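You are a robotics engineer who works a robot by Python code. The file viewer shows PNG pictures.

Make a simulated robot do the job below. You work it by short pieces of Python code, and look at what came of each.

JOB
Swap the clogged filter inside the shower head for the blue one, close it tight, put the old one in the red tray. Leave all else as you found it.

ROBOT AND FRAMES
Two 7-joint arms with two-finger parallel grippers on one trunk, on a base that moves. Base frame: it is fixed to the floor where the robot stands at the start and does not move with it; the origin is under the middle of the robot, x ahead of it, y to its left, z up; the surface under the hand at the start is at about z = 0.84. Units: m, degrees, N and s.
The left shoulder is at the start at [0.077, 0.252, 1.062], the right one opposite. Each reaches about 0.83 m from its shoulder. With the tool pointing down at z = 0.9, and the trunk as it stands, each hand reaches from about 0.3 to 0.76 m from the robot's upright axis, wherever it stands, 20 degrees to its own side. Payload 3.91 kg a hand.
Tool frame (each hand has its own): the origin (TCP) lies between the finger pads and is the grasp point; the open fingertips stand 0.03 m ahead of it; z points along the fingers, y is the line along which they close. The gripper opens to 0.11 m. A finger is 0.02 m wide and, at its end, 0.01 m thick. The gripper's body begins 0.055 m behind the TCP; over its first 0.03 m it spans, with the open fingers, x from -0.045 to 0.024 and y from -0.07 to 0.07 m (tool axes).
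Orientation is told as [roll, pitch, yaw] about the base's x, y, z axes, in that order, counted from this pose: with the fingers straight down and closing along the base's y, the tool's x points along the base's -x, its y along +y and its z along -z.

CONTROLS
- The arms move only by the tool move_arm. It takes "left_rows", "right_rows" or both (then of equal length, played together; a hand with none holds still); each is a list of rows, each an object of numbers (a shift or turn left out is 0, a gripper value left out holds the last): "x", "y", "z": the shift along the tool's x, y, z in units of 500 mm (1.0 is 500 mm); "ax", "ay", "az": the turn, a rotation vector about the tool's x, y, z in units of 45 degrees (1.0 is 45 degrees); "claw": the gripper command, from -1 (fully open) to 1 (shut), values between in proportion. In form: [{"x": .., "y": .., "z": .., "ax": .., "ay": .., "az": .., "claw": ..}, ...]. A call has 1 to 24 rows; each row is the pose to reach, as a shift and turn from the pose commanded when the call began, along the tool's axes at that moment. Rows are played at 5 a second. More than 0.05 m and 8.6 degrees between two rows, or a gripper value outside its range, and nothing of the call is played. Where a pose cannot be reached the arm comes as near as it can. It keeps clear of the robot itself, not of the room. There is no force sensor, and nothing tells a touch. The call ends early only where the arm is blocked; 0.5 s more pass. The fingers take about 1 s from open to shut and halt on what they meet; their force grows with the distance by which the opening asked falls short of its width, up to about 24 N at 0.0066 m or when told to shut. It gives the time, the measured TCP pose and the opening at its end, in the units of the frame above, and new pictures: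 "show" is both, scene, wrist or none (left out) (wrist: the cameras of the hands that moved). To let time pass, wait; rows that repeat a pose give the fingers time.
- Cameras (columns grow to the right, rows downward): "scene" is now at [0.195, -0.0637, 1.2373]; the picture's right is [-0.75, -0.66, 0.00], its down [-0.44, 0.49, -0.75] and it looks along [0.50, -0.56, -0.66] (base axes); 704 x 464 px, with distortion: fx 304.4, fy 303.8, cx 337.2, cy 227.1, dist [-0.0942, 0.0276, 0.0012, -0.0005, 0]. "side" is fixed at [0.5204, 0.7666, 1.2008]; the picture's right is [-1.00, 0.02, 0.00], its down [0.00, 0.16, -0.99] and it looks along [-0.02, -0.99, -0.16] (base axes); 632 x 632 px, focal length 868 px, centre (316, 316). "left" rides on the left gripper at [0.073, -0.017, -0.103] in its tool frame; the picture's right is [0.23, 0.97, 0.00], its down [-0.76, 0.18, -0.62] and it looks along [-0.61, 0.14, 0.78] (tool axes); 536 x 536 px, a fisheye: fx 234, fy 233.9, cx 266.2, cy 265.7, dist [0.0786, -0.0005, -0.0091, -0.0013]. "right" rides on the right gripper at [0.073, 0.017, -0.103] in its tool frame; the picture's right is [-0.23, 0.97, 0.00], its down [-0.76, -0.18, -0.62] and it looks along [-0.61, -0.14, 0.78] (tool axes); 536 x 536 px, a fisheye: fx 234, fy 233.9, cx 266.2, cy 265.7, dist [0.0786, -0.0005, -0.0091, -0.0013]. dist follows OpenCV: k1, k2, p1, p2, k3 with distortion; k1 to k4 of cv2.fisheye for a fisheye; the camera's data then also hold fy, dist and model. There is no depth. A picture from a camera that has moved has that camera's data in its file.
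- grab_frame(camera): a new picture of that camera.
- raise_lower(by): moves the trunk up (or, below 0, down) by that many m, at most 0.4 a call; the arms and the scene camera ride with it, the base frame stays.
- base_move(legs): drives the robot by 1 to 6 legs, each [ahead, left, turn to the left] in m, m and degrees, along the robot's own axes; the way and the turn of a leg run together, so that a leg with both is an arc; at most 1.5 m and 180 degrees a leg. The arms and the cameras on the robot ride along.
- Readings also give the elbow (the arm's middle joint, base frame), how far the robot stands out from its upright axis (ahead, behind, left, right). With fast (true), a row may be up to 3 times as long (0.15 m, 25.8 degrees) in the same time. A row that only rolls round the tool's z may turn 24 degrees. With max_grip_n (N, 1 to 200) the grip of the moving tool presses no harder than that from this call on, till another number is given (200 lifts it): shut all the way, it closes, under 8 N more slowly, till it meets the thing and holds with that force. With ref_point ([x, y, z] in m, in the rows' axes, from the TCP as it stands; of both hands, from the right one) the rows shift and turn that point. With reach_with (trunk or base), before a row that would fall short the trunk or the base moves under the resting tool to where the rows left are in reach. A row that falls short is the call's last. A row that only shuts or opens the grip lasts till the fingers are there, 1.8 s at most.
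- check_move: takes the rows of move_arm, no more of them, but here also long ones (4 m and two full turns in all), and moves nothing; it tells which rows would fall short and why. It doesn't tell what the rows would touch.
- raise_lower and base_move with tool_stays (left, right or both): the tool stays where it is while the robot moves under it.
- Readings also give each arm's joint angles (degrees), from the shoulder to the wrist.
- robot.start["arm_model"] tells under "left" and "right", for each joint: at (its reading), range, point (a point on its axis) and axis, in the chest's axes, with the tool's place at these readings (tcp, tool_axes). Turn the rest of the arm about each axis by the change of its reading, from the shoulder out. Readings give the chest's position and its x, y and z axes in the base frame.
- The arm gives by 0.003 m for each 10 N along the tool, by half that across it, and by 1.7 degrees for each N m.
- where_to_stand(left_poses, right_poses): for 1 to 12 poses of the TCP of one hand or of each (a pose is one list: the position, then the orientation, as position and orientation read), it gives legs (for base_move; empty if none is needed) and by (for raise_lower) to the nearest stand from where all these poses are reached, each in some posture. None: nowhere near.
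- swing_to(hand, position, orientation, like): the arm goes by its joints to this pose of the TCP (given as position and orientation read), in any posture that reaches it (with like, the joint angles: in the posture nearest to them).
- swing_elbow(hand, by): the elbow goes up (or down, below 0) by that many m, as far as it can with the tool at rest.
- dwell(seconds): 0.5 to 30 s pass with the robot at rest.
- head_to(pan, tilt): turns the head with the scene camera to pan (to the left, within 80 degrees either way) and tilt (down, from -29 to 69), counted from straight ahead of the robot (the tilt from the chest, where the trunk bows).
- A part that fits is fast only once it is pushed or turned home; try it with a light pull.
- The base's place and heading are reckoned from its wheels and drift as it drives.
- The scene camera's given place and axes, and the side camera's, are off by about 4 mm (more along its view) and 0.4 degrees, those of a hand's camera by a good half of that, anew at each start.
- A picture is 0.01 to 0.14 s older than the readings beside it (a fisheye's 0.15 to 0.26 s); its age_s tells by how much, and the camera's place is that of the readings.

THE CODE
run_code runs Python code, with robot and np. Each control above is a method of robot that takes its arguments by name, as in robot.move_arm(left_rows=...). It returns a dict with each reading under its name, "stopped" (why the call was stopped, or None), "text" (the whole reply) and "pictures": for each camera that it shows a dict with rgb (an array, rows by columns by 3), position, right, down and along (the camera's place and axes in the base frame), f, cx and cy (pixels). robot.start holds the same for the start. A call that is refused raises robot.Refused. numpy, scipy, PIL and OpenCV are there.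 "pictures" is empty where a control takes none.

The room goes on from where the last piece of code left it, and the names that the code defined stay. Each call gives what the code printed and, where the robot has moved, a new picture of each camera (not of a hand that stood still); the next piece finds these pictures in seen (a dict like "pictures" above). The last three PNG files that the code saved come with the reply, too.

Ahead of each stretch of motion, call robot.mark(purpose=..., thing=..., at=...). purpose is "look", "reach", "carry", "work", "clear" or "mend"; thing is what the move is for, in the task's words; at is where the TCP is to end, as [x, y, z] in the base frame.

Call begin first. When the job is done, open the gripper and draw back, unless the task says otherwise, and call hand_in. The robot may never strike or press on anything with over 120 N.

Request:
begin()

```text
The code runs in /workdir/runs/start0.
clock: 0.0
left_position: [0.4309, -0.0235, 1.084]
left_orientation: [-0.1, 0.1, -0.1]
left_gripper_width: 0.1096
left_joint angles: [135.7, 5.7, -68.6, 89.7, -75.6, 112.3, -90.7]
left_elbow: [0.3993, 0.2589, 1.148]
right_position: [0.3926, -0.4228, 1.0726]
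right_orientation: [-0.1, 0.0, 0.0]
right_gripper_width: 0.1101
right_joint angles: [28.1, 115.2, 23.3, 111.3, 120.3, -96.7, 29.3]
right_elbow: [0.1163, -0.5467, 1.213]
trunk travel left (down, up): [-0.325, 0.189]
robot x, y, heading: [0.0029, -0.0025, -0.1]
stands out: [0.488, 0.311, 0.323, 0.627]
chest position: [0.0603, -0.0007, 1.0727]
chest axes: [[0.8457, 0.0, -0.5337], [0.0, 1.0, 0.0], [0.5337, 0.0, 0.8457]]
head pan, tilt: [-48.6, 41.3]
at 0 s; pictures: scene, right, left, side
```

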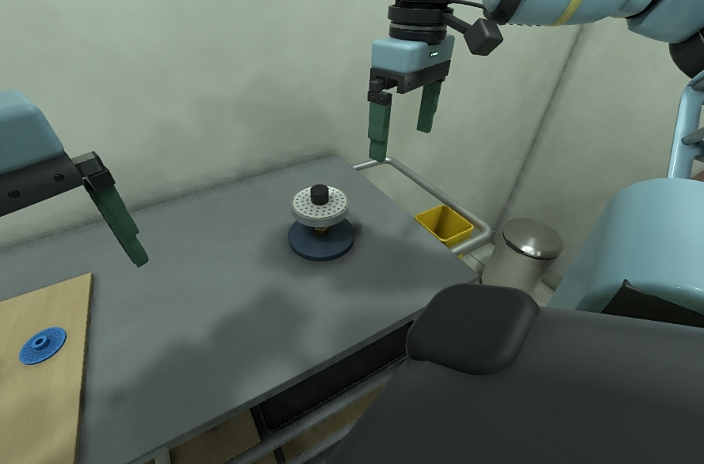

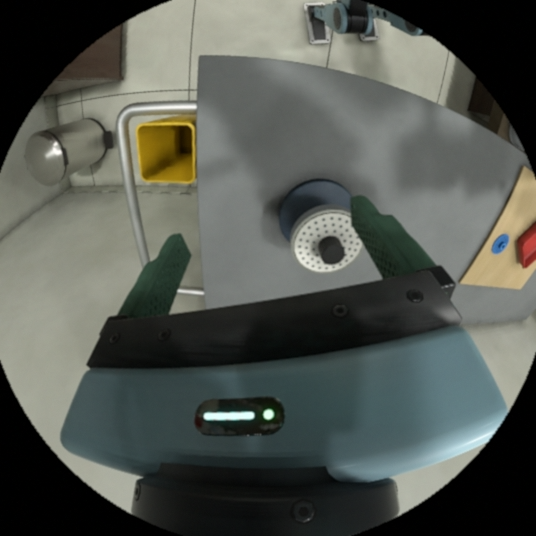

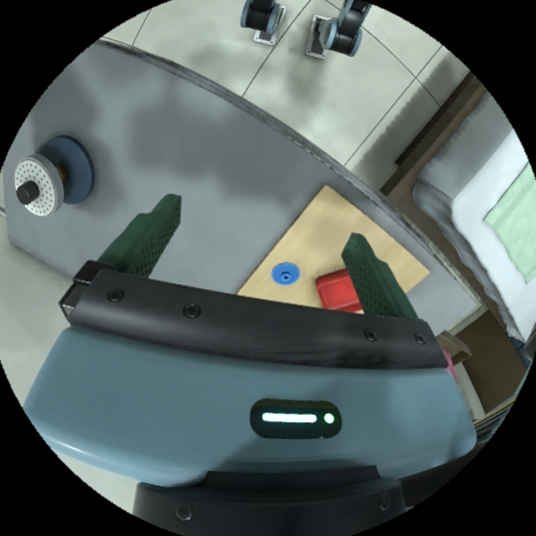

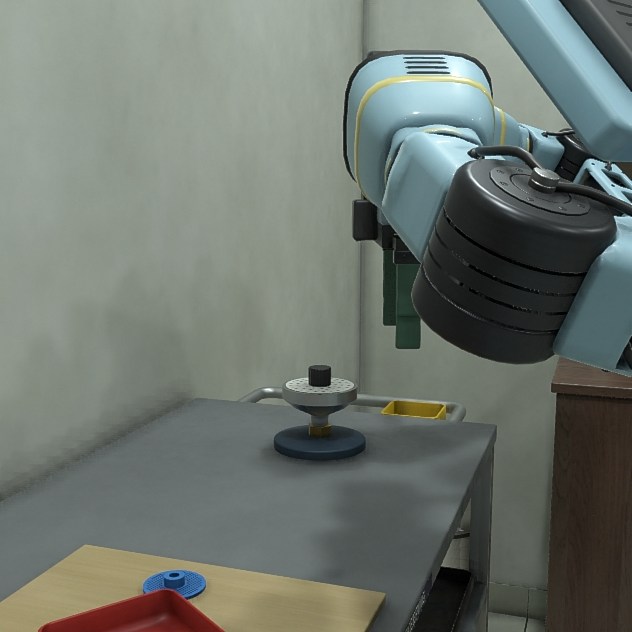

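```python
import numpy as np, cv2, json
from PIL import Image
S=robot.start
print(S.keys())
for k,v in S.items():
    if k not in('pictures','text'): print(k,v)
for c,p in S['pictures'].items():
    print(c,{k:(v if k!='rgb' else v.shape) for k,v in p.items()})
def crop(p,x0,y0,x1,y1,s,name):
    im=Image.fromarray(p['rgb'][y0:y1,x0:x1]).resize(((x1-x0)*s,(y1-y0)*s),Image.BICUBIC); im.save(name)
P=S['pictures']
crop(P['side'],260,350,380,470,8,'a.png')
crop(P['scene'],270,165,380,275,8,'b.png')
crop(P['side'],20,530,260,632,4,'c.png')
```

```text
dict_keys(['stopped', 'text', 'clock', 'left_position', 'left_orientation', 'left_gripper_width', 'left_joint angles', 'left_elbow', 'right_position', 'right_orientation', 'right_gripper_width', 'right_joint angles', 'right_elbow', 'trunk travel left (down, up)', 'robot x, y, heading', 'stands out', 'chest position', 'chest axes', 'head pan, tilt', 'pictures', 'arm_model'])
stopped None
clock 0.0
left_position [0.4309, -0.0235, 1.084]
left_orientation [-0.1, 0.1, -0.1]
left_gripper_width 0.1096
left_joint angles [135.7, 5.7, -68.6, 89.7, -75.6, 112.3, -90.7]
left_elbow [0.3993, 0.2589, 1.148]
right_position [0.3926, -0.4228, 1.0726]
right_orientation [-0.1, 0.0, 0.0]
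right_gripper_width 0.1101
right_joint angles [28.1, 115.2, 23.3, 111.3, 120.3, -96.7, 29.3]
right_elbow [0.1163, -0.5467, 1.213]
trunk travel left (down, up) [-0.325, 0.189]
robot x, y, heading [0.0029, -0.0025, -0.1]
stands out [0.488, 0.311, 0.323, 0.627]
chest position [0.0603, -0.0007, 1.0727]
chest axes [[0.8457, 0.0, -0.5337], [0.0, 1.0, 0.0], [0.5337, 0.0, 0.8457]]
head pan, tilt [-48.6, 41.3]
arm_model {'left': {'at': [135.74, 5.75, -68.56, 89.69, -75.62, 112.26, -90.66], 'range': [[-66.0, 170.0], [-23.0, 147.0], [-147.0, 147.0], [2.0, 144.0], [-164.0, 164.0], [-115.0, 115.0], [-172.0, 172.0]], 'point': [[0.02, 0.182, 0.0], [0.02, 0.252, 0.0], [0.0893, 0.262, 0.0711], [0.2452, 0.2575, 0.2468], [0.2471, 0.1697, 0.3001], [0.2068, -0.0236, 0.3682], [0.2361, -0.0236, 0.3217]], 'axis': [[0.0, -1.0, 0.0], [-0.7162, 0.0, 0.6979], [-0.6944, -0.1001, -0.7126], [0.6921, -0.3637, -0.6234], [0.193, 0.9255, -0.3258], [0.8456, 0.0115, 0.5337], [-0.5337, -0.0003, 0.8457]], 'slides': [False, False, False, False, False, False, False], 'tcp': [0.3082, -0.0236, 0.2075], 'tool_axes': [[-0.8457, 0.0, -0.5337], [-0.0001, 1.0, 0.0003], [0.5337, 0.0003, -0.8457]]}, 'right': {'at': [28.14, 115.2, 23.28, 111.3, 120.3, -96.68, 29.25], 'range': [[-66.0, 170.0], [-23.0, 147.0], [-147.0, 147.0], [2.0, 144.0], [-164.0, 164.0], [-115.0, 115.0], [-172.0, 172.0]], 'point': [[0.02, -0.182, 0.0], [0.02, -0.252, 0.0], [0.0, -0.3423, 0.0375], [-0.0276, -0.5481, 0.1474], [0.0397, -0.5238, 0.2212], [0.1798, -0.4224, 0.3384], [0.2092, -0.4224, 0.2919]], 'axis': [[0.0, -1.0, 0.0], [-0.8818, 0.0, -0.4716], [-0.2008, -0.9048, 0.3754], [-0.7405, 0.3911, 0.5466], [0.6705, 0.4854, 0.5611], [0.4132, -0.8724, 0.261], [0.534, -0.0001, -0.8455]], 'slides': [False, False, False, False, False, False, False], 'tcp':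 [0.2813, -0.4224, 0.1778], 'tool_axes': [[-0.8455, 0.0, -0.534], [0.0, 1.0, -0.0001], [0.534, -0.0001, -0.8455]]}}
scene {'position': array([ 0.195 , -0.0637,  1.2373]), 'right': array([-0.7498, -0.6616,  0.    ]), 'down': array([-0.4368,  0.495 , -0.7511]), 'along': array([ 0.4969, -0.5632, -0.6602]), 'f': 304.4, 'cx': 337.2, 'cy': 227.1, 'fy': 303.8, 'dist': array([-0.0942,  0.0276,  0.0012, -0.0005,  0.    ]), 'model': 'radial', 'age_s': 0.043, 'rgb': (464, 704, 3)}
right {'position': array([ 0.3208, -0.4057,  1.1758]), 'right': array([0.2276, 0.9738, 0.    ]), 'down': array([ 0.7615, -0.178 ,  0.6232]), 'along': array([ 0.6068, -0.1418, -0.7821]), 'f': 234.0, 'cx': 266.2, 'cy': 265.7, 'fy': 233.9, 'dist': array([ 0.0786, -0.0005, -0.0091, -0.0013]), 'model': 'fisheye', 'age_s': 0.197, 'rgb': (536, 536, 3)}
left {'position': array([ 0.3589, -0.0405,  1.1881]), 'right': array([-0.2281,  0.9737, -0.    ]), 'down': array([0.7611, 0.1783, 0.6237]), 'along': array([ 0.6073,  0.1423, -0.7817]), 'f': 234.0, 'cx': 266.2, 'cy': 265.7, 'fy': 233.9, 'dist': array([ 0.0786, -0.0005, -0.0091, -0.0013]), 'model': 'fisheye', 'age_s': 0.257, 'rgb': (536, 536, 3)}
side {'position': array([0.5204, 0.7666, 1.2008]), 'right': array([-0.9999,  0.0157,  0.    ]), 'down': array([ 0.0025,  0.1567, -0.9876]), 'along': array([-0.0155, -0.9875, -0.1567]), 'f': 868.2, 'cx': 316.0, 'cy': 316.0, 'age_s': 0.079, 'rgb': (632, 632, 3)}
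at 0 s; pictures: a.png, b.png, c.png
```

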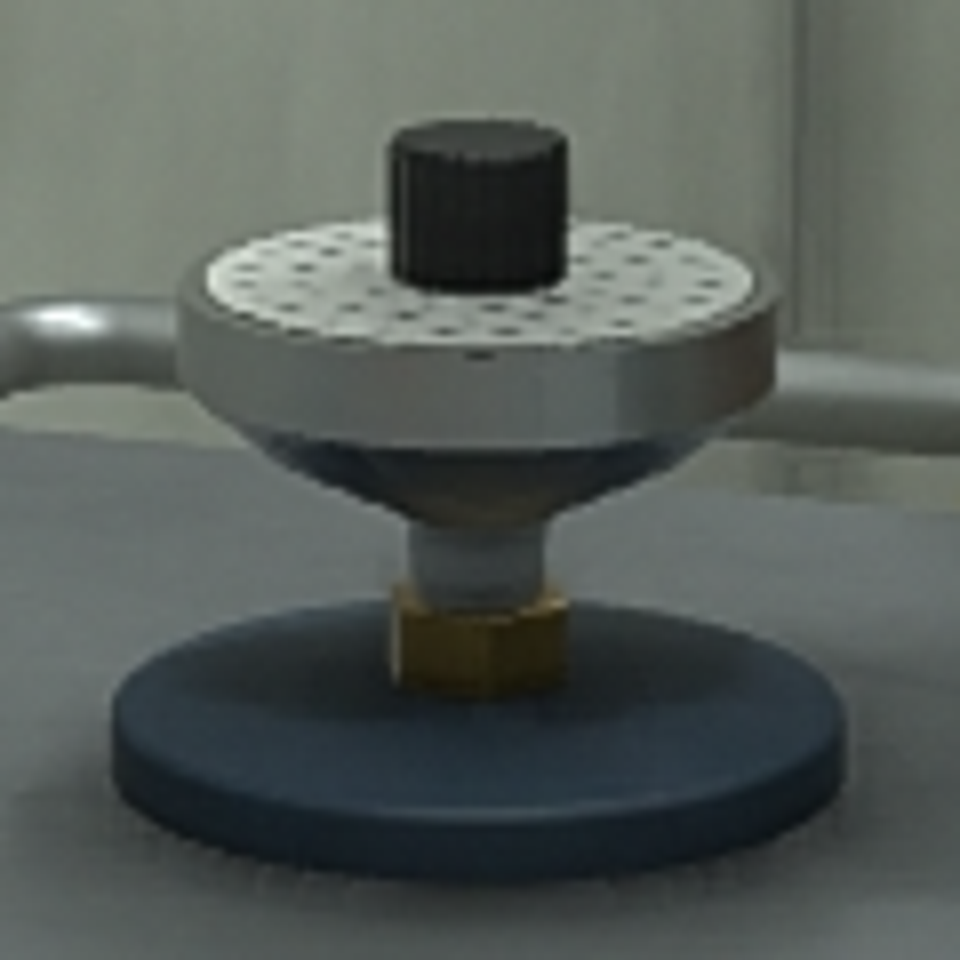

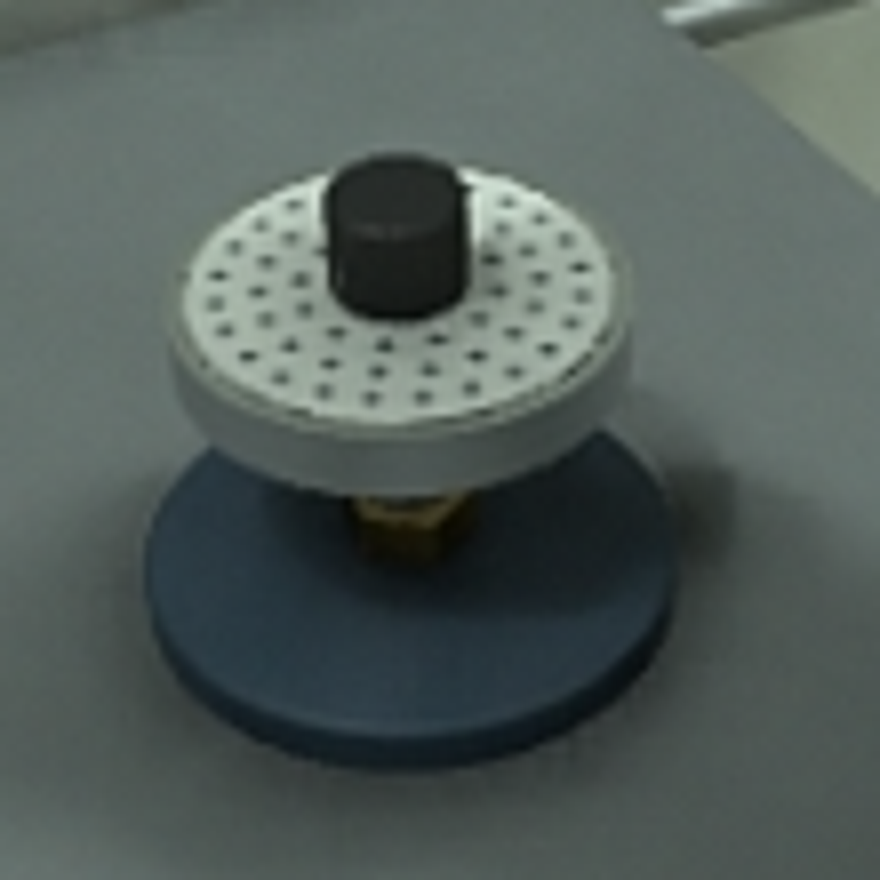

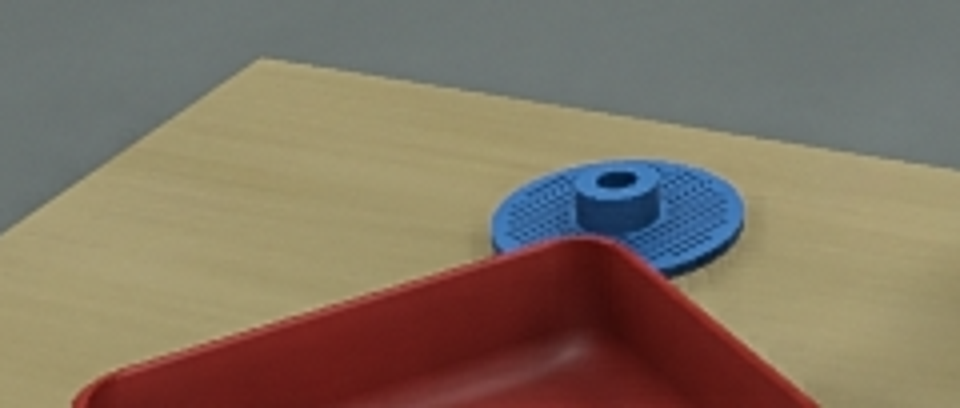

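```python
from scipy.spatial.transform import Rotation as Rot
from scipy.optimize import least_squares
def Kmat(p): return np.array([[p['f'],0,p['cx']],[0,p.get('fy',p['f']),p['cy']],[0,0,1.]])
def Rcam(p):
    R=np.array([p['right'],p['down'],p['along']],float)
    U,_,Vt=np.linalg.svd(R); return U@Vt
def ray(p,u,v):
    pt=np.array([[[u,v]]],float)
    m=p.get('model')
    if m=='fisheye': n=cv2.fisheye.undistortPoints(pt,Kmat(p),np.array(p['dist'],float).reshape(4,1))[0,0]
    elif m=='radial': n=cv2.undistortPointsIter(pt,Kmat(p),np.array(p['dist'],float),None,None,(3,100,1e-9))[0,0]
    else: n=np.array([(u-p['cx'])/p['f'],(v-p['cy'])/p['f']])
    d=Rcam(p).T@np.array([n[0],n[1],1.]); return np.array(p['position'],float),d/np.linalg.norm(d)
def proj(p,X):
    X=np.atleast_2d(np.array(X,float)); c=(X-p['position'])@Rcam(p).T
    m=p.get('model')
    if m=='fisheye':
        r=np.hypot(c[:,0],c[:,1]); th=np.arctan2(r,c[:,2]); k=p['dist']
        td=th*(1+k[0]*th**2+k[1]*th**4+k[2]*th**6+k[3]*th**8)
        s=td/np.maximum(r,1e-12)
        return np.c_[p['f']*c[:,0]*s+p['cx'],p['fy']*c[:,1]*s+p['cy']]
    if m=='radial':
        return cv2.projectPoints(c,np.zeros(3),np.zeros(3),Kmat(p),np.array(p['dist'],float))[0][:,0]
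    return np.c_[p['f']*c[:,0]/c[:,2]+p['cx'],p['f']*c[:,1]/c[:,2]+p['cy']]
def tri(obs):
    A=np.zeros((3,3));b=np.zeros(3);rs=[]
    for p,u,v in obs:
        o,d=ray(p,u,v);M=np.eye(3)-np.outer(d,d);A+=M;b+=M@o;rs.append((o,M))
    X=np.linalg.solve(A,b); return X,[round(float(np.linalg.norm(M@(X-o))),4) for o,M in rs]
def onz(p,u,v,z):
    o,d=ray(p,u,v); return o+d*(z-o[2])/d[2]
def crop(p,x0,y0,x1,y1,s,name,pts=None):
    im=cv2.resize(p['rgb'][y0:y1,x0:x1],None,fx=s,fy=s,interpolation=cv2.INTER_CUBIC).copy()
    if pts is not None:
        for q in pts:
            cv2.circle(im,(int(round((q[0]-x0+.5)*s-.5)),int(round((q[1]-y0+.5)*s-.5))),1,(255,0,255),-1)
    Image.fromarray(im).save(name)
def uc(x,y,x0,y0,s): return (x+.5)/s-.5+x0,(y+.5)/s-.5+y0
crop(P['right'],270,170,380,280,8,'a.png')
crop(P['left'],240,230,380,330,7,'b.png')
crop(P['scene'],0,305,90,385,10,'c.png')
print(tri([(P['side'],*uc(479,140,260,350,8)),(P['scene'],*uc(396,192,270,165,8))]))
print(tri([(P['side'],*uc(617,179,20,530,4)),(P['scene'],40,342)]))
```

```text
(array([ 0.49758831, -0.36056325,  0.95248748]), [0.001, 0.001])
(array([0.62896661, 0.06584684, 0.86352424]), [0.0032, 0.0032])
at 0 s; pictures: a.png, b.png, c.png
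```

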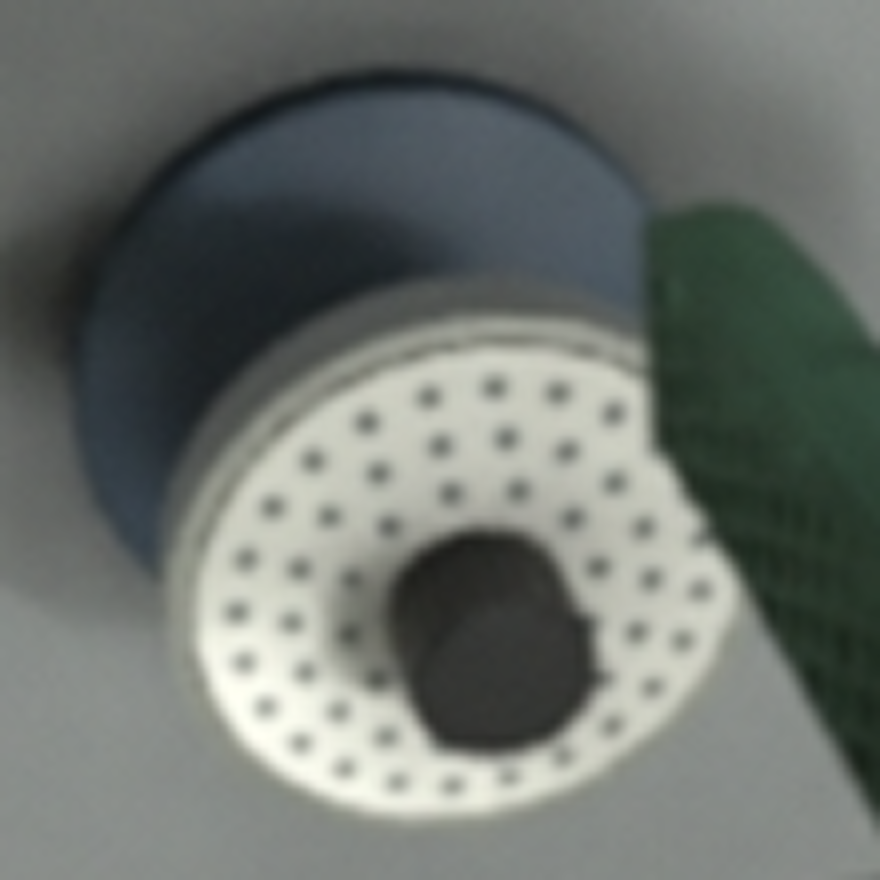

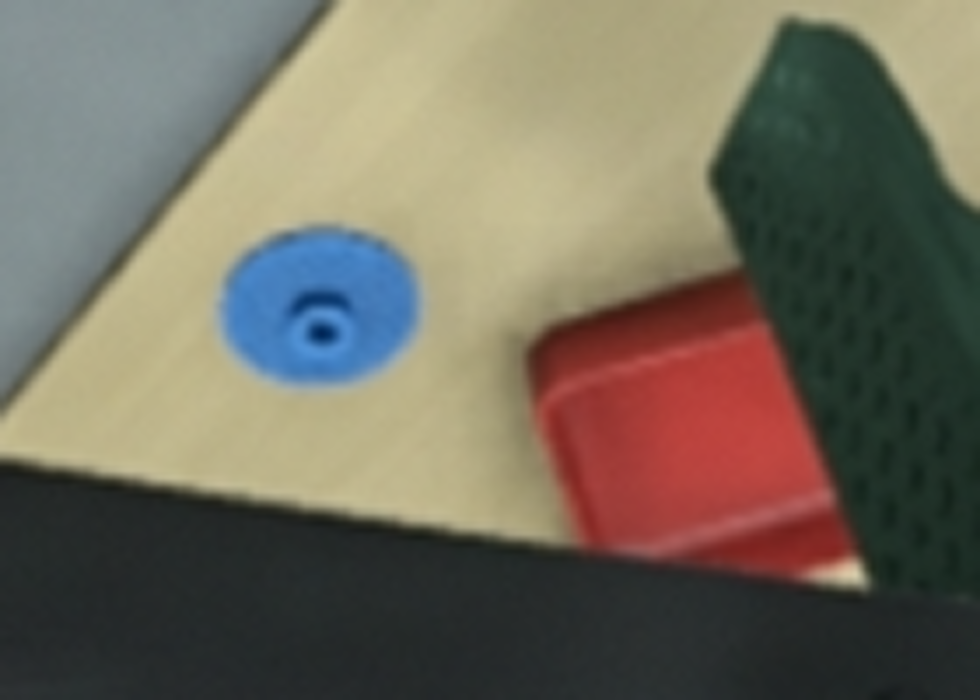

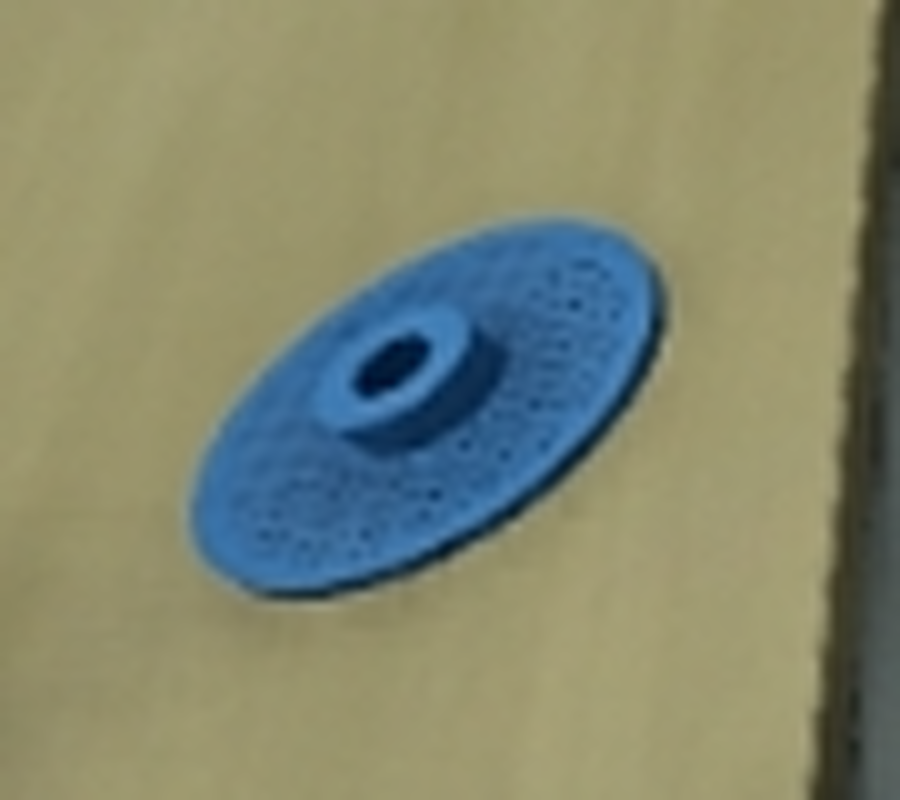

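```python
crop(P['left'],0,140,100,240,8,'a.png')
print('knob',tri([(P['side'],*uc(479,140,260,350,8)),(P['scene'],*uc(396,192,270,165,8)),(P['right'],*uc(505,670,270,170,8))]))
print('blue',tri([(P['side'],*uc(617,179,20,530,4)),(P['scene'],*uc(392,366,0,305,10)),(P['left'],*uc(321,332,240,230,7))]))
print('table corner',tri([(P['side'],496,425),(P['right'],199,56)]))
print('table corner far',tri([(P['side'],196,398),(P['scene'],335,153)]))
print('board corner',tri([(P['side'],85.5,545),(P['scene'],92,273)]))
print('board corner2',tri([(P['side'],385,594),(P['left'],327,184)]))
for uv in [(250,400),(400,320),(130,460)]: print('edge',onz(P['scene'],*uv,0.84))
for uv in [(100,42),(200,75),(330,158),(430,255),(480,310)]: print('edgeL',onz(P['left'],*uv,0.84))
for uv in [(318,288),(346,275),(326,310),(359,300)]: print('tray',onz(P['left'],*uv,0.875))
for uv in [(108,140),(120,80),(50,92),(120,25)]: print('floor',onz(P['right'],*uv,0.0))
for uv in [(318,40),(370,35)]: print('feet',onz(P['right'],*uv,0.0))
Image.fromarray(cv2.resize(P['right']['rgb'],None,fx=2,fy=2,interpolation=cv2.INTER_CUBIC)).save('b.png')
Image.fromarray(cv2.resize(P['left']['rgb'],None,fx=2,fy=2,interpolation=cv2.INTER_CUBIC)).save('c.png')
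print(robot.where_to_stand(left_poses=[[0.4976,-0.36,0.90,0,0,0],[0.4976,-0.36,1.0,0,0,0],[0.63,0.066,0.885,0,0,0],[0.63,0.17,0.9,0,0,0]],right_poses=[[0.4976,-0.36,0.96,0,0,0],[0.4976,-0.36,1.03,0,0,0]])['text'])
```

```text
knob (array([ 0.49747994, -0.36302566,  0.95089606]), [0.0019, 0.0017, 0.0022])
blue (array([0.62997568, 0.06316928, 0.86307528]), [0.0022, 0.0043, 0.0036])
table corner (array([ 0.23617745, -0.47183999,  0.84016205]), [0.0014, 0.0014])
table corner far (array([ 0.69599248, -0.62282901,  0.84524418]), [0.0008, 0.0008])
board corner (array([ 0.72774185, -0.0251313 ,  0.85090393]), [0.0027, 0.0027])
board corner2 (array([0.44919464, 0.07384018, 0.85034569]), [0.0015, 0.0015])
edge [ 0.36152183 -0.09101168  0.84      ]
edge [ 0.28632533 -0.30775624  0.84      ]
edge [0.40814483 0.03846253 0.84      ]
edgeL [ 0.29195409 -0.29528986  0.84      ]
edgeL [ 0.33774882 -0.13453824  0.84      ]
edgeL [0.41046234 0.06799219 0.84      ]
edgeL [0.52307458 0.35057834 0.84      ]
edgeL [0.64925423 0.70718549 0.84      ]
tray [0.63221464 0.12371108 0.875     ]
tray [0.59007143 0.16321542 0.875     ]
tray [0.68858595 0.16448655 0.875     ]
tray [0.64625592 0.22172351 0.875     ]
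floor [ 0.22706832 -1.23249892  0.        ]
floor [-0.02191153 -1.03775536  0.        ]
floor [-0.19832353 -1.48109051  0.        ]
floor [-0.28980073 -0.94941613  0.        ]
feet [ 0.0816239  -0.12235872  0.        ]
feet [7.43233784e-02 1.20287262e-01 2.22044605e-16]
legs: [[0.075, -0.15, 0.0], [0.0, 0.0, -15.0]]
by: 0.1
at 0 s; pictures: scene, side, a.png, b.png, c.png
```

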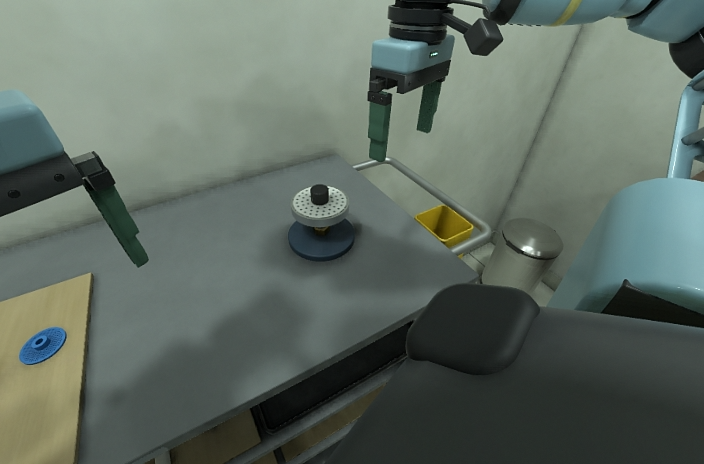

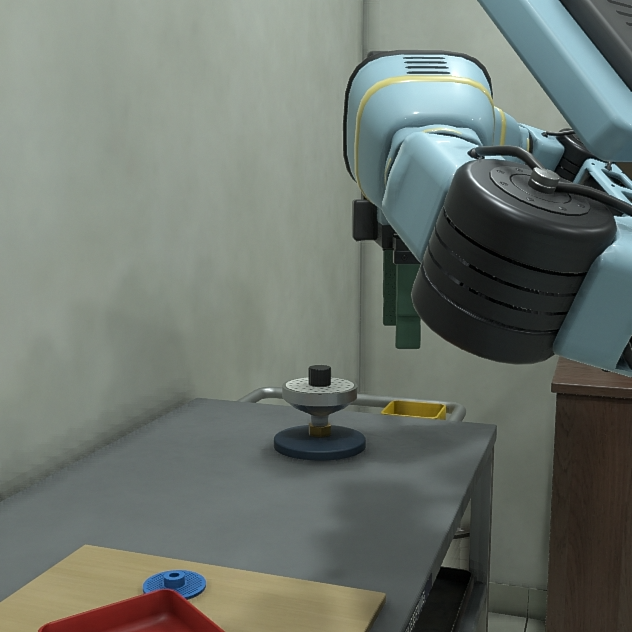

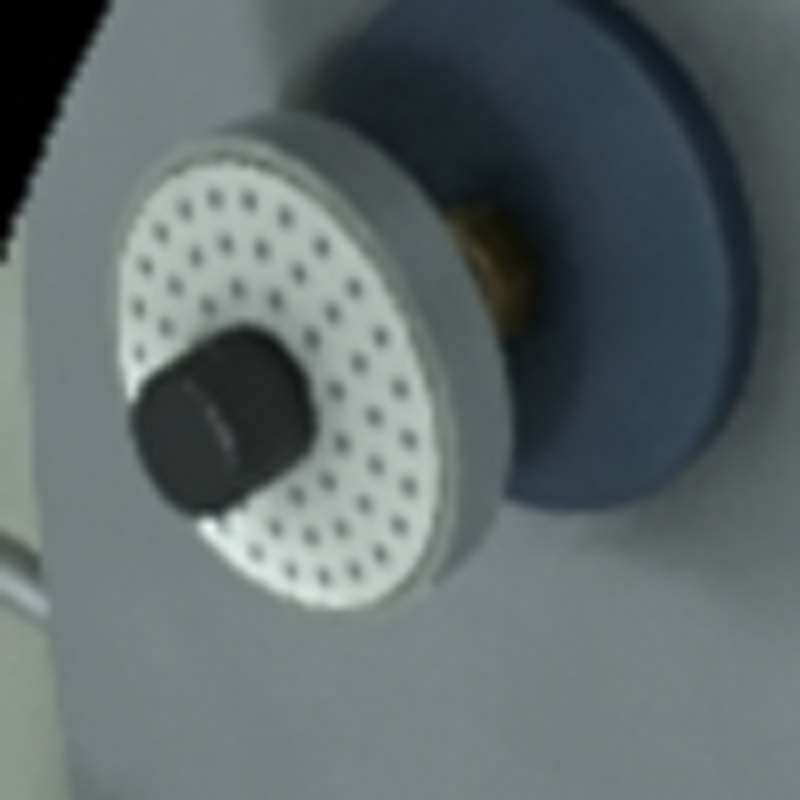

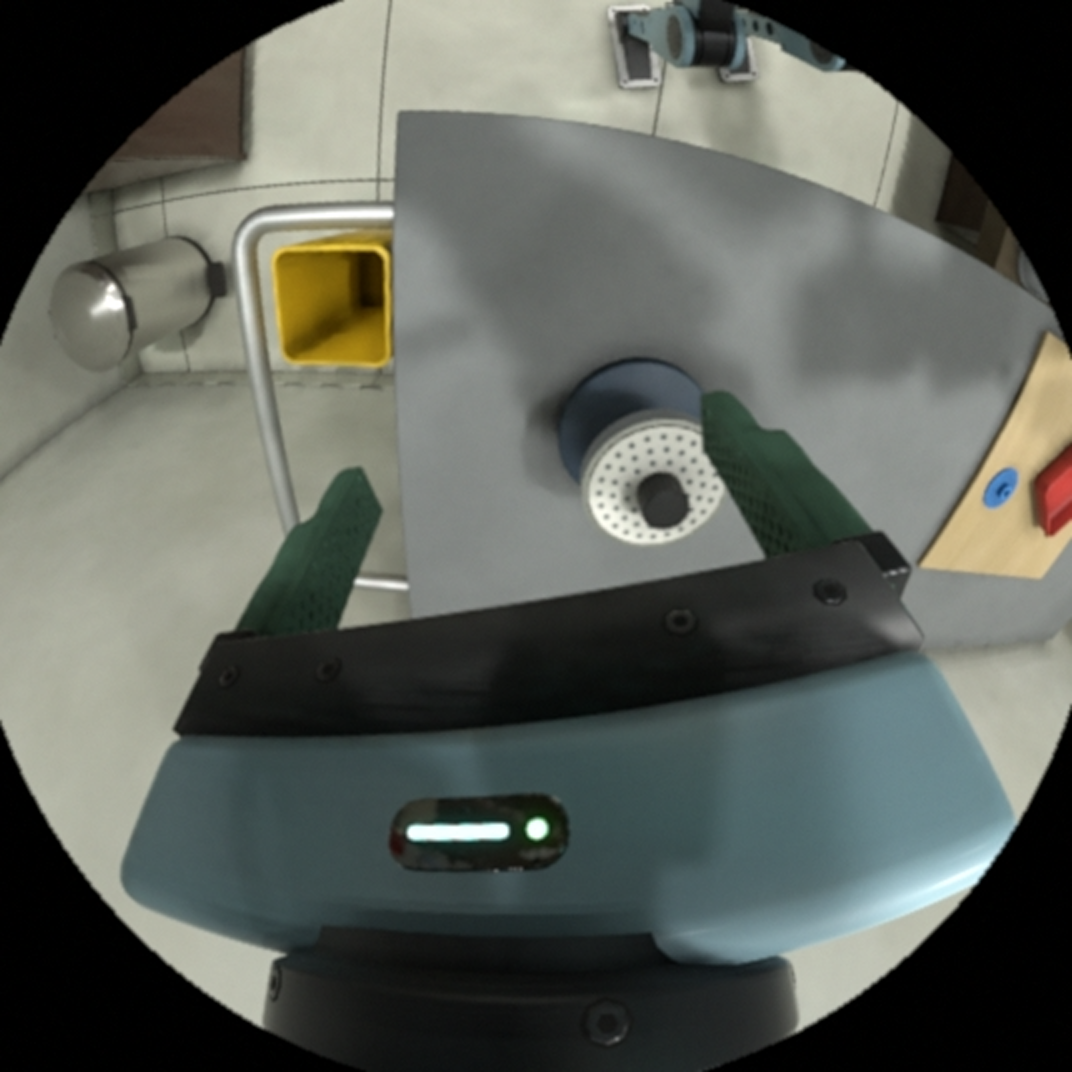

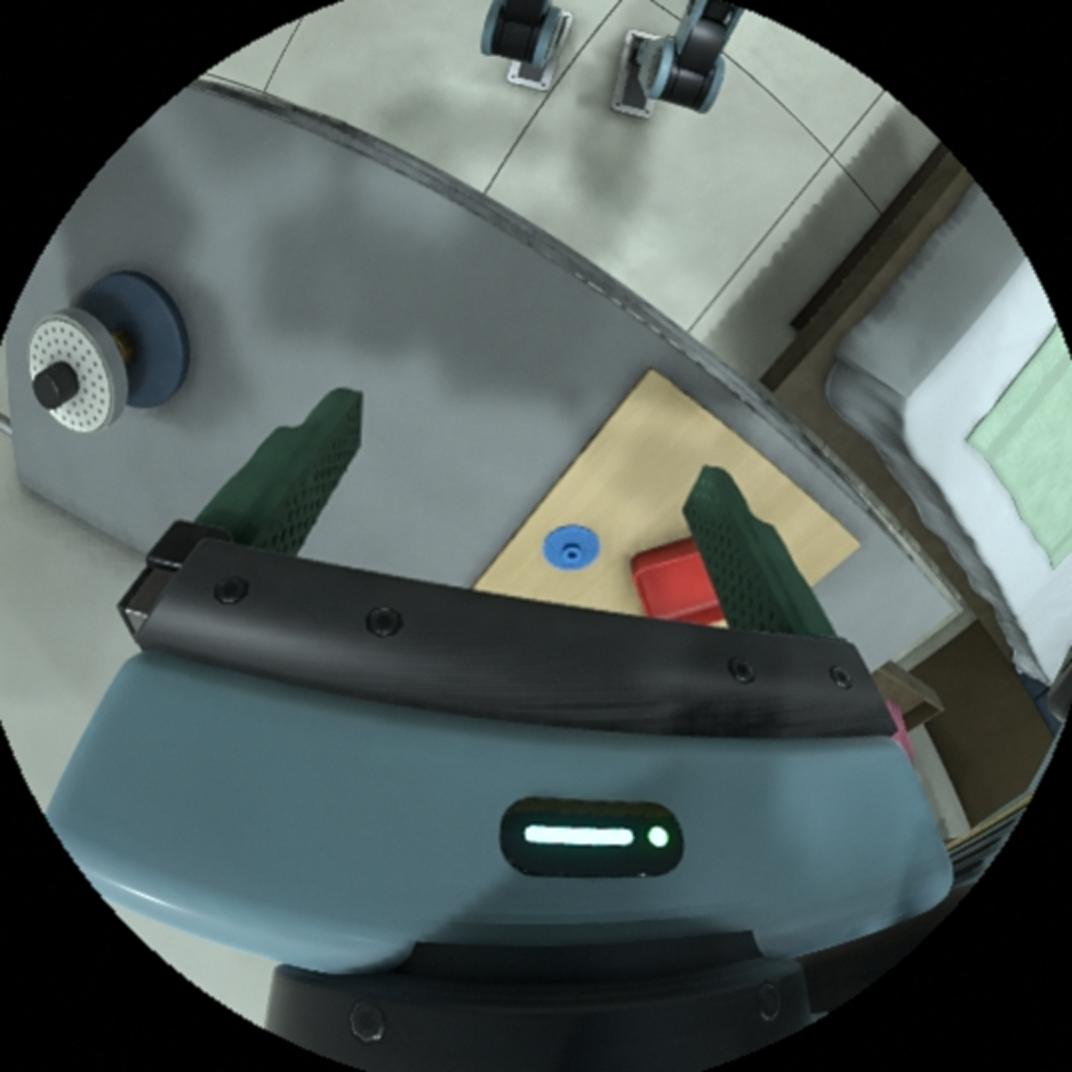

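```python
H=np.array([0.4975,-0.363])
L=[[*H,0.92,0,0,-45],[*H,1.02,0,0,-45],[0.63,0.063,0.88,0,0,0],[0.63,0.063,0.98,0,0,0],[0.66,0.19,0.9,0,0,0],[0.66,0.19,0.97,0,0,0],[H[0]+.02,H[1]-.03,0.99,0,0,-45]]
Rr=[[*H,0.96,0,0,0],[*H,1.04,0,0,0],[0.42,-0.58,1.04,0,0,0]]
r=robot.where_to_stand(left_poses=L,right_poses=Rr); print(r['text'])
AM=S['arm_model']
def fk(side,q):
    m=AM[side]; T=np.eye(4); pts=[]
    for i in range(7):
        a=np.array(m['axis'][i]);a/=np.linalg.norm(a);p=np.array(m['point'][i])
        pts.append(T[:3,:3]@p+T[:3,3])
        R=Rot.from_rotvec(a*np.radians(q[i]-m['at'][i])).as_matrix()
        Ti=np.eye(4);Ti[:3,:3]=R;Ti[:3,3]=p-R@p;T=T@Ti
    return T[:3,:3]@np.array(m['tcp'])+T[:3,3],T[:3,:3]@np.array(m['tool_axes']).T,np.array(pts)
R0=np.diag([-1.,1,-1])
def Rof(o): return Rot.from_euler('xyz',o,degrees=True).as_matrix()@R0
def ik(side,pos,R,cp,cR,q0):
    m=AM[side];rg=np.array(m['range'])
    pl=cR.T@(np.array(pos)-cp);Rl=cR.T@R
    def f(q):
        p,Rq,_=fk(side,q)
        mid=(q-rg.mean(1))/(rg[:,1]-rg[:,0])*2
        return np.r_[(p-pl)*100,Rot.from_matrix(Rq@Rl.T).as_rotvec()*20,0.05*mid[:6]**4]
    s=least_squares(f,np.clip(q0,rg[:,0]+.1,rg[:,1]-.1),bounds=(rg[:,0],rg[:,1]))
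    return s.x,np.linalg.norm(s.fun[:6])
def chest(bx,by,hd,up):
    pitch=32.3*(1-up/0.189)
    Rz=Rot.from_euler('z',hd,degrees=True).as_matrix()
    return np.array([bx,by,0])+Rz@np.array([0.058*(1-up/.189*.7),0,1.0727+up]),Rz@Rot.from_euler('y',pitch,degrees=True).as_matrix()
for st in [(0.075,-0.15,-15,0.1),(0.04,-0.22,-18,0.1),(0.04,-0.22,-18,0.0),(0.06,-0.2,-18,0.05)]:
    cp,cR=chest(*st);print(st)
    for l in L:
        q,e=ik('left',l[:3],Rof(l[3:]),cp,cR,S['left_joint angles']);print('  L',l,q.round(),round(e,3))
    for l in Rr:
        q,e=ik('right',l[:3],Rof(l[3:]),cp,cR,S['right_joint angles']);print('  R',l,q.round(),round(e,3))
```

```text
legs: [[0.075, -0.15, 0.0], [0.0, 0.0, -15.0]]
by: 0.1
(0.075, -0.15, -15, 0.1)
  L [np.float64(0.4975), np.float64(-0.363), 0.92, 0, 0, -45] [ 104.   -4.  -99.   77.  -89.   81. -129.] 0.0
  L [np.float64(0.4975), np.float64(-0.363), 1.02, 0, 0, -45] [ 118.   -4.  -99.   77.  -75.   83. -131.] 0.0
  L [0.63, 0.063, 0.88, 0, 0, 0] [  95.   61.  -93.  103.  -98.   79. -123.] 0.0
  L [0.63, 0.063, 0.98, 0, 0, 0] [ 113.   63.  -99.  105.  -87.   87. -123.] 0.0
  L [0.66, 0.19, 0.9, 0, 0, 0] [  94.   72.  -89.   93.  -94.   80. -144.] 0.0
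  L [0.66, 0.19, 0.97, 0, 0, 0] [ 108.   73.  -95.   94.  -89.   88. -144.] 0.0
  L [np.float64(0.5175), np.float64(-0.393), 0.99, 0, 0, -45] [ 112.  -10.  -98.   65.  -80.   85. -136.] 0.0
  R [np.float64(0.4975), np.float64(-0.363), 0.96, 0, 0, 0] [-66. 147.  77. 110.  94. -76.  61.] 2.105
  R [np.float64(0.4975), np.float64(-0.363), 1.04, 0, 0, 0] [-66. 147.  90. 108.  98. -89.  60.] 1.751
  R [0.42, -0.58, 1.04, 0, 0, 0] [-29. 124.  43. 114. 110. -75.  30.] 0.0
(0.04, -0.22, -18, 0.1)
  L [np.float64(0.4975), np.float64(-0.363), 0.92, 0, 0, -45] [ 107.   12. -102.   91.  -89.   79. -129.] 0.0
  L [np.float64(0.4975), np.float64(-0.363), 1.02, 0, 0, -45] [ 120.   12. -101.   91.  -76.   82. -131.] 0.0
  L [0.63, 0.063, 0.88, 0, 0, 0] [  91.   71.  -89.   96.  -96.   79. -136.] 0.0
  L [0.63, 0.063, 0.98, 0, 0, 0] [ 110.   72.  -96.   99.  -89.   89. -136.] 0.0
  L [0.66, 0.19, 0.9, 0, 0, 0] [  91.   77.  -86.   80.  -92.   80. -159.] 0.0
  L [0.66, 0.19, 0.97, 0, 0, 0] [ 105.   78.  -92.   82.  -90.   89. -158.] 0.0
  L [np.float64(0.5175), np.float64(-0.393), 0.99, 0, 0, -45] [ 115.    7. -101.   81.  -79.   82. -135.] 0.0
  R [np.float64(0.4975), np.float64(-0.363), 0.96, 0, 0, 0] [-66. 147.  77. 112.  92. -62.  61.] 9.594
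  R [np.float64(0.4975), np.float64(-0.363), 1.04, 0, 0, 0] [-66. 147.  89. 111.  96. -73.  60.] 9.151
  R [0.42, -0.58, 1.04, 0, 0, 0] [-43. 137.  60. 109. 110. -76.  39.] 0.0
(0.04, -0.22, -18, 0.0)
  L [np.float64(0.4975), np.float64(-0.363), 0.92, 0, 0, -45] [ 135.   14.  -97.   95.  -78.   85. -127.] 0.0
  L [np.float64(0.4975), np.float64(-0.363), 1.02, 0, 0, -45] [ 144.   13.  -93.   90.  -69.   93. -130.] 0.0
  L [0.63, 0.063, 0.88, 0, 0, 0] [ 123.   75.  -89.  103.  -90.   91. -135.] 0.0
  L [0.63, 0.063, 0.98, 0, 0, 0] [ 139.   73.  -91.  100.  -83.  103. -135.] 0.0
  L [0.66, 0.19, 0.9, 0, 0, 0] [ 122.   81.  -85.   86.  -90.   95. -157.] 0.0
  L [0.66, 0.19, 0.97, 0, 0, 0] [ 135.   79.  -88.   83.  -89.  105. -158.] 0.0
  L [np.float64(0.5175), np.float64(-0.393), 0.99, 0, 0, -45] [ 141.    8.  -95.   82.  -71.   91. -134.] 0.0
  R [np.float64(0.4975), np.float64(-0.363), 0.96, 0, 0, 0] [-46. 147.  90. 113. 100. -75.  62.] 8.836
  R [np.float64(0.4975), np.float64(-0.363), 1.04, 0, 0, 0] [-35. 147.  90. 110. 110. -77.  60.] 9.347
  R [0.42, -0.58, 1.04, 0, 0, 0] [-19. 135.  69. 106. 118. -90.  39.] 0.0
(0.06, -0.2, -18, 0.05)
  L [np.float64(0.4975), np.float64(-0.363), 0.92, 0, 0, -45] [ 122.    9. -100.   93.  -83.   81. -125.] 0.0
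  L [np.float64(0.4975), np.float64(-0.363), 1.02, 0, 0, -45] [ 133.    9.  -98.   90.  -71.   86. -128.] 0.0
  L [0.63, 0.063, 0.88, 0, 0, 0] [ 108.   74.  -91.  106.  -93.   84. -130.] 0.0
  L [0.63, 0.063, 0.98, 0, 0, 0] [ 126.   74.  -95.  106.  -85.   95. -130.] 0.0
  L [0.66, 0.19, 0.9, 0, 0, 0] [ 106.   82.  -85.   91.  -91.   87. -153.] 0.0
  L [0.66, 0.19, 0.97, 0, 0, 0] [ 120.   81.  -90.   91.  -89.   97. -153.] 0.0
  L [np.float64(0.5175), np.float64(-0.393), 0.99, 0, 0, -45] [ 129.    4.  -99.   81.  -74.   85. -132.] 0.0
  R [np.float64(0.4975), np.float64(-0.363), 0.96, 0, 0, 0] [-62. 147.  90. 113.  93. -77.  62.] 6.841
  R [np.float64(0.4975), np.float64(-0.363), 1.04, 0, 0, 0] [-50. 147.  90. 111. 104. -79.  61.] 7.131
  R [0.42, -0.58, 1.04, 0, 0, 0] [-28. 131.  61. 111. 114. -84.  37.] 0.0
at 0 s; pictures: scene, side
```

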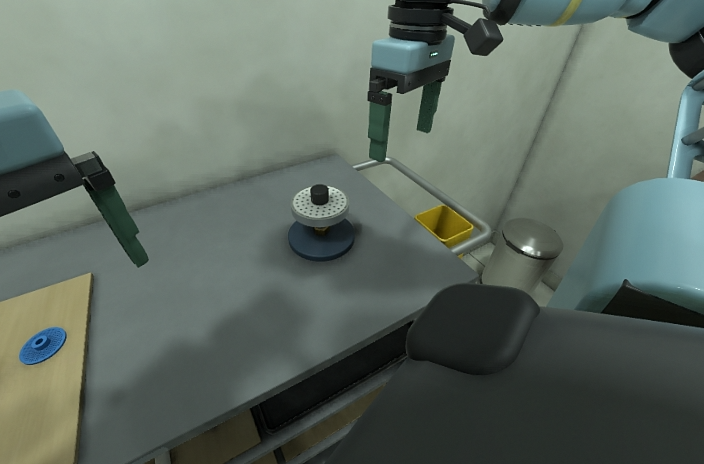

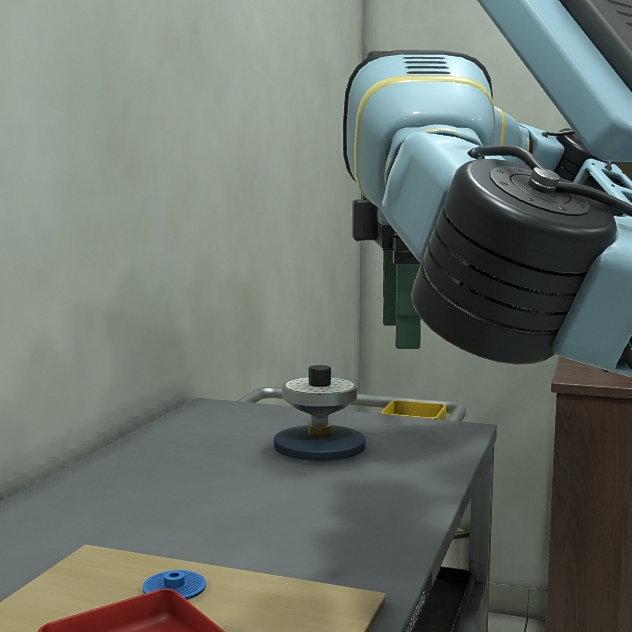

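```python
def rel(pose,st):
    bx,by,hd=st;c,s=np.cos(np.radians(hd)),np.sin(np.radians(hd))
    dx,dy=pose[0]-bx,pose[1]-by
    return [float(c*dx+s*dy),float(-s*dx+c*dy),float(pose[2]),pose[3],pose[4],pose[5]-hd]
for st in [(0.05,-0.2,-18),(0.02,-0.22,-18),(0.04,-0.25,-15),(0.03,-0.25,-10)]:
    r=robot.where_to_stand(left_poses=[rel(l,st) for l in L],right_poses=[rel(l,st) for l in Rr]); print(st,r['text'].replace('\n',' '))
for st in [(0.05,-0.2,-18,0.0),(0.05,-0.2,-18,0.1),(0.02,-0.22,-18,0.0)]:
    cp,cR=chest(*st);print(st)
    for l in L:
        q,e=ik('left',l[:3],Rof(l[3:]),cp,cR,S['left_joint angles']);print('  L',np.round(l,2),q.round(),round(e,3))
    for l in Rr:
        q,e=ik('right',l[:3],Rof(l[3:]),cp,cR,[120,50,95,100,85,-85,90]);print('  R',np.round(l,2),q.round(),round(e,3), (cR@fk('right',q)[2][3]+cp).round(2))
```

```text
(0.05, -0.2, -18) legs: [[0.15, 0.075, 0.0]] by: 0.1
(0.02, -0.22, -18) legs: [[0.15, 0.075, 0.0]] by: 0.1
(0.04, -0.25, -15) legs: [[0.15, 0.075, 0.0]] by: 0.1
(0.03, -0.25, -10) legs: [[0.15, 0.075, 0.0]] by: 0.0
(0.05, -0.2, -18, 0.0)
  L [  0.5   -0.36   0.92   0.     0.   -45.  ] [ 134.   10.  -96.   93.  -78.   85. -126.] 0.0
  L [  0.5   -0.36   1.02   0.     0.   -45.  ] [ 144.    9.  -92.   87.  -68.   92. -129.] 0.0
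  L [0.63 0.06 0.88 0.   0.   0.  ] [ 123.   74.  -90.  106.  -89.   91. -130.] 0.0
  L [0.63 0.06 0.98 0.   0.   0.  ] [ 139.   72.  -92.  103.  -82.  103. -131.] 0.0
  L [0.66 0.19 0.9  0.   0.   0.  ] [ 121.   82.  -84.   91.  -90.   95. -153.] 0.0
  L [0.66 0.19 0.97 0.   0.   0.  ] [ 134.   80.  -87.   88.  -88.  105. -153.] 0.0
  L [  0.52  -0.39   0.99   0.     0.   -45.  ] [ 141.    4.  -95.   79.  -71.   91. -133.] 0.0
  R [ 0.5  -0.36  0.96  0.    0.    0.  ] [162. -23. 147. 144. -62. -88. 172.] 34.257 [ 0.32 -0.43  1.24]
  R [ 0.5  -0.36  1.04  0.    0.    0.  ] [144. -23. 147.  10.  48. 115. 172.] 14.27 [ 0.36 -0.45  1.15]
  R [ 0.42 -0.58  1.04  0.    0.    0.  ] [170. -23. 140.  87.  42.  88. 125.] 7.631 [ 0.3  -0.43  1.28]
(0.05, -0.2, -18, 0.1)
  L [  0.5   -0.36   0.92   0.     0.   -45.  ] [ 106.    9. -101.   88.  -88.   79. -128.] 0.0
  L [  0.5   -0.36   1.02   0.     0.   -45.  ] [ 120.    9. -101.   89.  -75.   82. -130.] 0.0
  L [0.63 0.06 0.88 0.   0.   0.  ] [  92.   70.  -89.   99.  -97.   79. -132.] 0.0
  L [0.63 0.06 0.98 0.   0.   0.  ] [ 111.   71.  -96.  102.  -89.   89. -132.] 0.0
  L [0.66 0.19 0.9  0.   0.   0.  ] [  91.   77.  -85.   85.  -92.   80. -154.] 0.0
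  L [0.66 0.19 0.97 0.   0.   0.  ] [ 105.   79.  -91.   86.  -90.   89. -154.] 0.0
  L [  0.52  -0.39   0.99   0.     0.   -45.  ] [ 115.    4. -101.   78.  -79.   82. -134.] 0.0
  R [ 0.5  -0.36  0.96  0.    0.    0.  ] [102. -23. 147.   2.  39. 108. 172.] 13.357 [ 0.36 -0.44  1.13]
  R [ 0.5  -0.36  1.04  0.    0.    0.  ] [111. -23. 147.   2.  41. 115. 172.] 13.394 [ 0.36 -0.44  1.18]
  R [ 0.42 -0.58  1.04  0.    0.    0.  ] [153. -23. 147. 103.  51.  65. 116.] 4.642 [ 0.28 -0.42  1.38]
(0.02, -0.22, -18, 0.0)
  L [  0.5   -0.36   0.92   0.     0.   -45.  ] [ 134.   14.  -97.   92.  -78.   86. -130.] 0.0
  L [  0.5   -0.36   1.02   0.     0.   -45.  ] [ 144.   13.  -94.   86.  -69.   93. -134.] 0.0
  L [0.63 0.06 0.88 0.   0.   0.  ] [ 124.   73.  -91.   98.  -89.   91. -137.] 0.0
  L [0.63 0.06 0.98 0.   0.   0.  ] [ 139.   71.  -93.   95.  -83.  102. -137.] 0.0
  L [0.66 0.19 0.9  0.   0.   0.  ] [ 125.   78.  -88.   80.  -90.   94. -160.] 0.0
  L [0.66 0.19 0.97 0.   0.   0.  ] [ 136.   76.  -91.   78.  -89.  103. -160.] 0.0
  L [  0.52  -0.39   0.99   0.     0.   -45.  ] [ 141.    8.  -96.   78.  -71.   91. -138.] 0.0
  R [ 0.5  -0.36  0.96  0.    0.    0.  ] [162. -23. 147. 144. -62. -90. 172.] 36.439 [ 0.29 -0.45  1.24]
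  R [ 0.5  -0.36  1.04  0.    0.    0.  ] [170. -23. 147. 144. -64. -90. 172.] 38.201 [ 0.27 -0.44  1.28]
  R [ 0.42 -0.58  1.04  0.    0.    0.  ] [170. -23. 146.  80.  39.  88. 135.] 7.179 [ 0.27 -0.44  1.28]
at 0 s; pictures: scene, side
```

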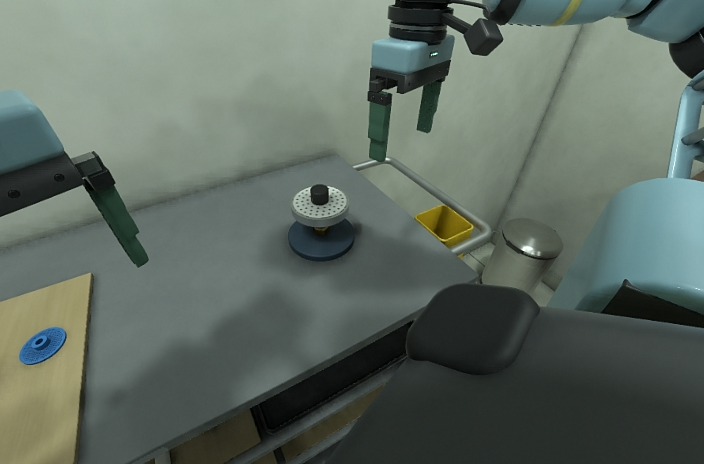

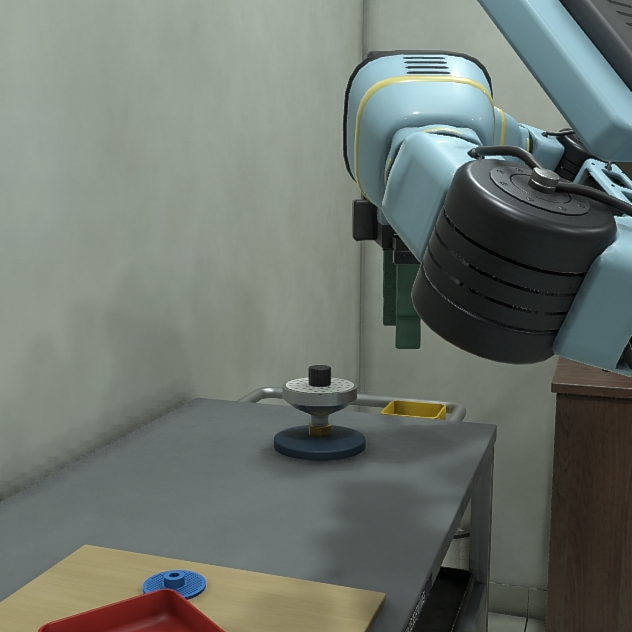

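```python
st=(0.05,-0.2,-18)
for l in L:
    print('L',np.round(rel(l,st),2),robot.where_to_stand(left_poses=[rel(l,st)])['text'].replace('\n',' '))
for l in Rr:
    print('R',np.round(rel(l,st),2),robot.where_to_stand(right_poses=[rel(l,st)])['text'].replace('\n',' '))
rng=np.random.default_rng(0)
cp,cR=chest(0.05,-0.2,-18,0.0)
rg=np.array(AM['right']['range'])
for i in range(30):
    q,e=ik('right',Rr[0][:3],Rof(Rr[0][3:]),cp,cR,rng.uniform(rg[:,0],rg[:,1]))
    if e<0.2: print(q.round(),round(e,3),(cR@fk('right',q)[2][3]+cp).round(2))
```

```text
L [ 4.8e-01 -2.0e-02  9.2e-01  0.0e+00  0.0e+00 -2.7e+01] legs: [] by: 0.0
L [ 4.80e-01 -2.00e-02  1.02e+00  0.00e+00  0.00e+00 -2.70e+01] legs: [] by: 0.0
L [ 0.47  0.43  0.88  0.    0.   18.  ] legs: [] by: 0.0
L [ 0.47  0.43  0.98  0.    0.   18.  ] legs: [] by: 0.0
L [ 0.46  0.56  0.9   0.    0.   18.  ] legs: [] by: 0.0
L [ 0.46  0.56  0.97  0.    0.   18.  ] legs: [] by: 0.0
L [  0.5   -0.04   0.99   0.     0.   -27.  ] legs: [[0.0, -0.075, 0.0]] by: 0.0
R [ 0.48 -0.02  0.96  0.    0.   18.  ] legs: [] by: 0.1
R [ 0.48 -0.02  1.04  0.    0.   18.  ] legs: [[0.0, 0.0, 15.0]] by: 0.0
R [ 0.47 -0.25  1.04  0.    0.   18.  ] legs: [] by: 0.0
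[ 139.   16.  -95.   96.  -74.   88. -119.] 0.0 [ 0.32 -0.62  1.15]
[ 139.   16.  -95.   96.  -74.   88. -119.] 0.0 [ 0.32 -0.62  1.15]
[138.  16. -93.  96. 105. -89.  62.] 0.0 [ 0.33 -0.62  1.15]
[ 139.   16.  -95.   96.  -74.   88. -119.] 0.0 [ 0.32 -0.62  1.15]
[138.  16. -93.  96. 105. -89.  62.] 0.0 [ 0.33 -0.62  1.15]
[138.  16. -93.  96. 105. -89.  62.] 0.0 [ 0.33 -0.62  1.15]
[138.  16. -93.  96. 105. -89.  62.] 0.0 [ 0.33 -0.62  1.15]
[ 139.   16.  -95.   96.  -74.   88. -119.] 0.0 [ 0.32 -0.62  1.15]
[ 139.   16.  -95.   96.  -74.   88. -119.] 0.0 [ 0.32 -0.62  1.15]
at 0 s; pictures: scene, side
```

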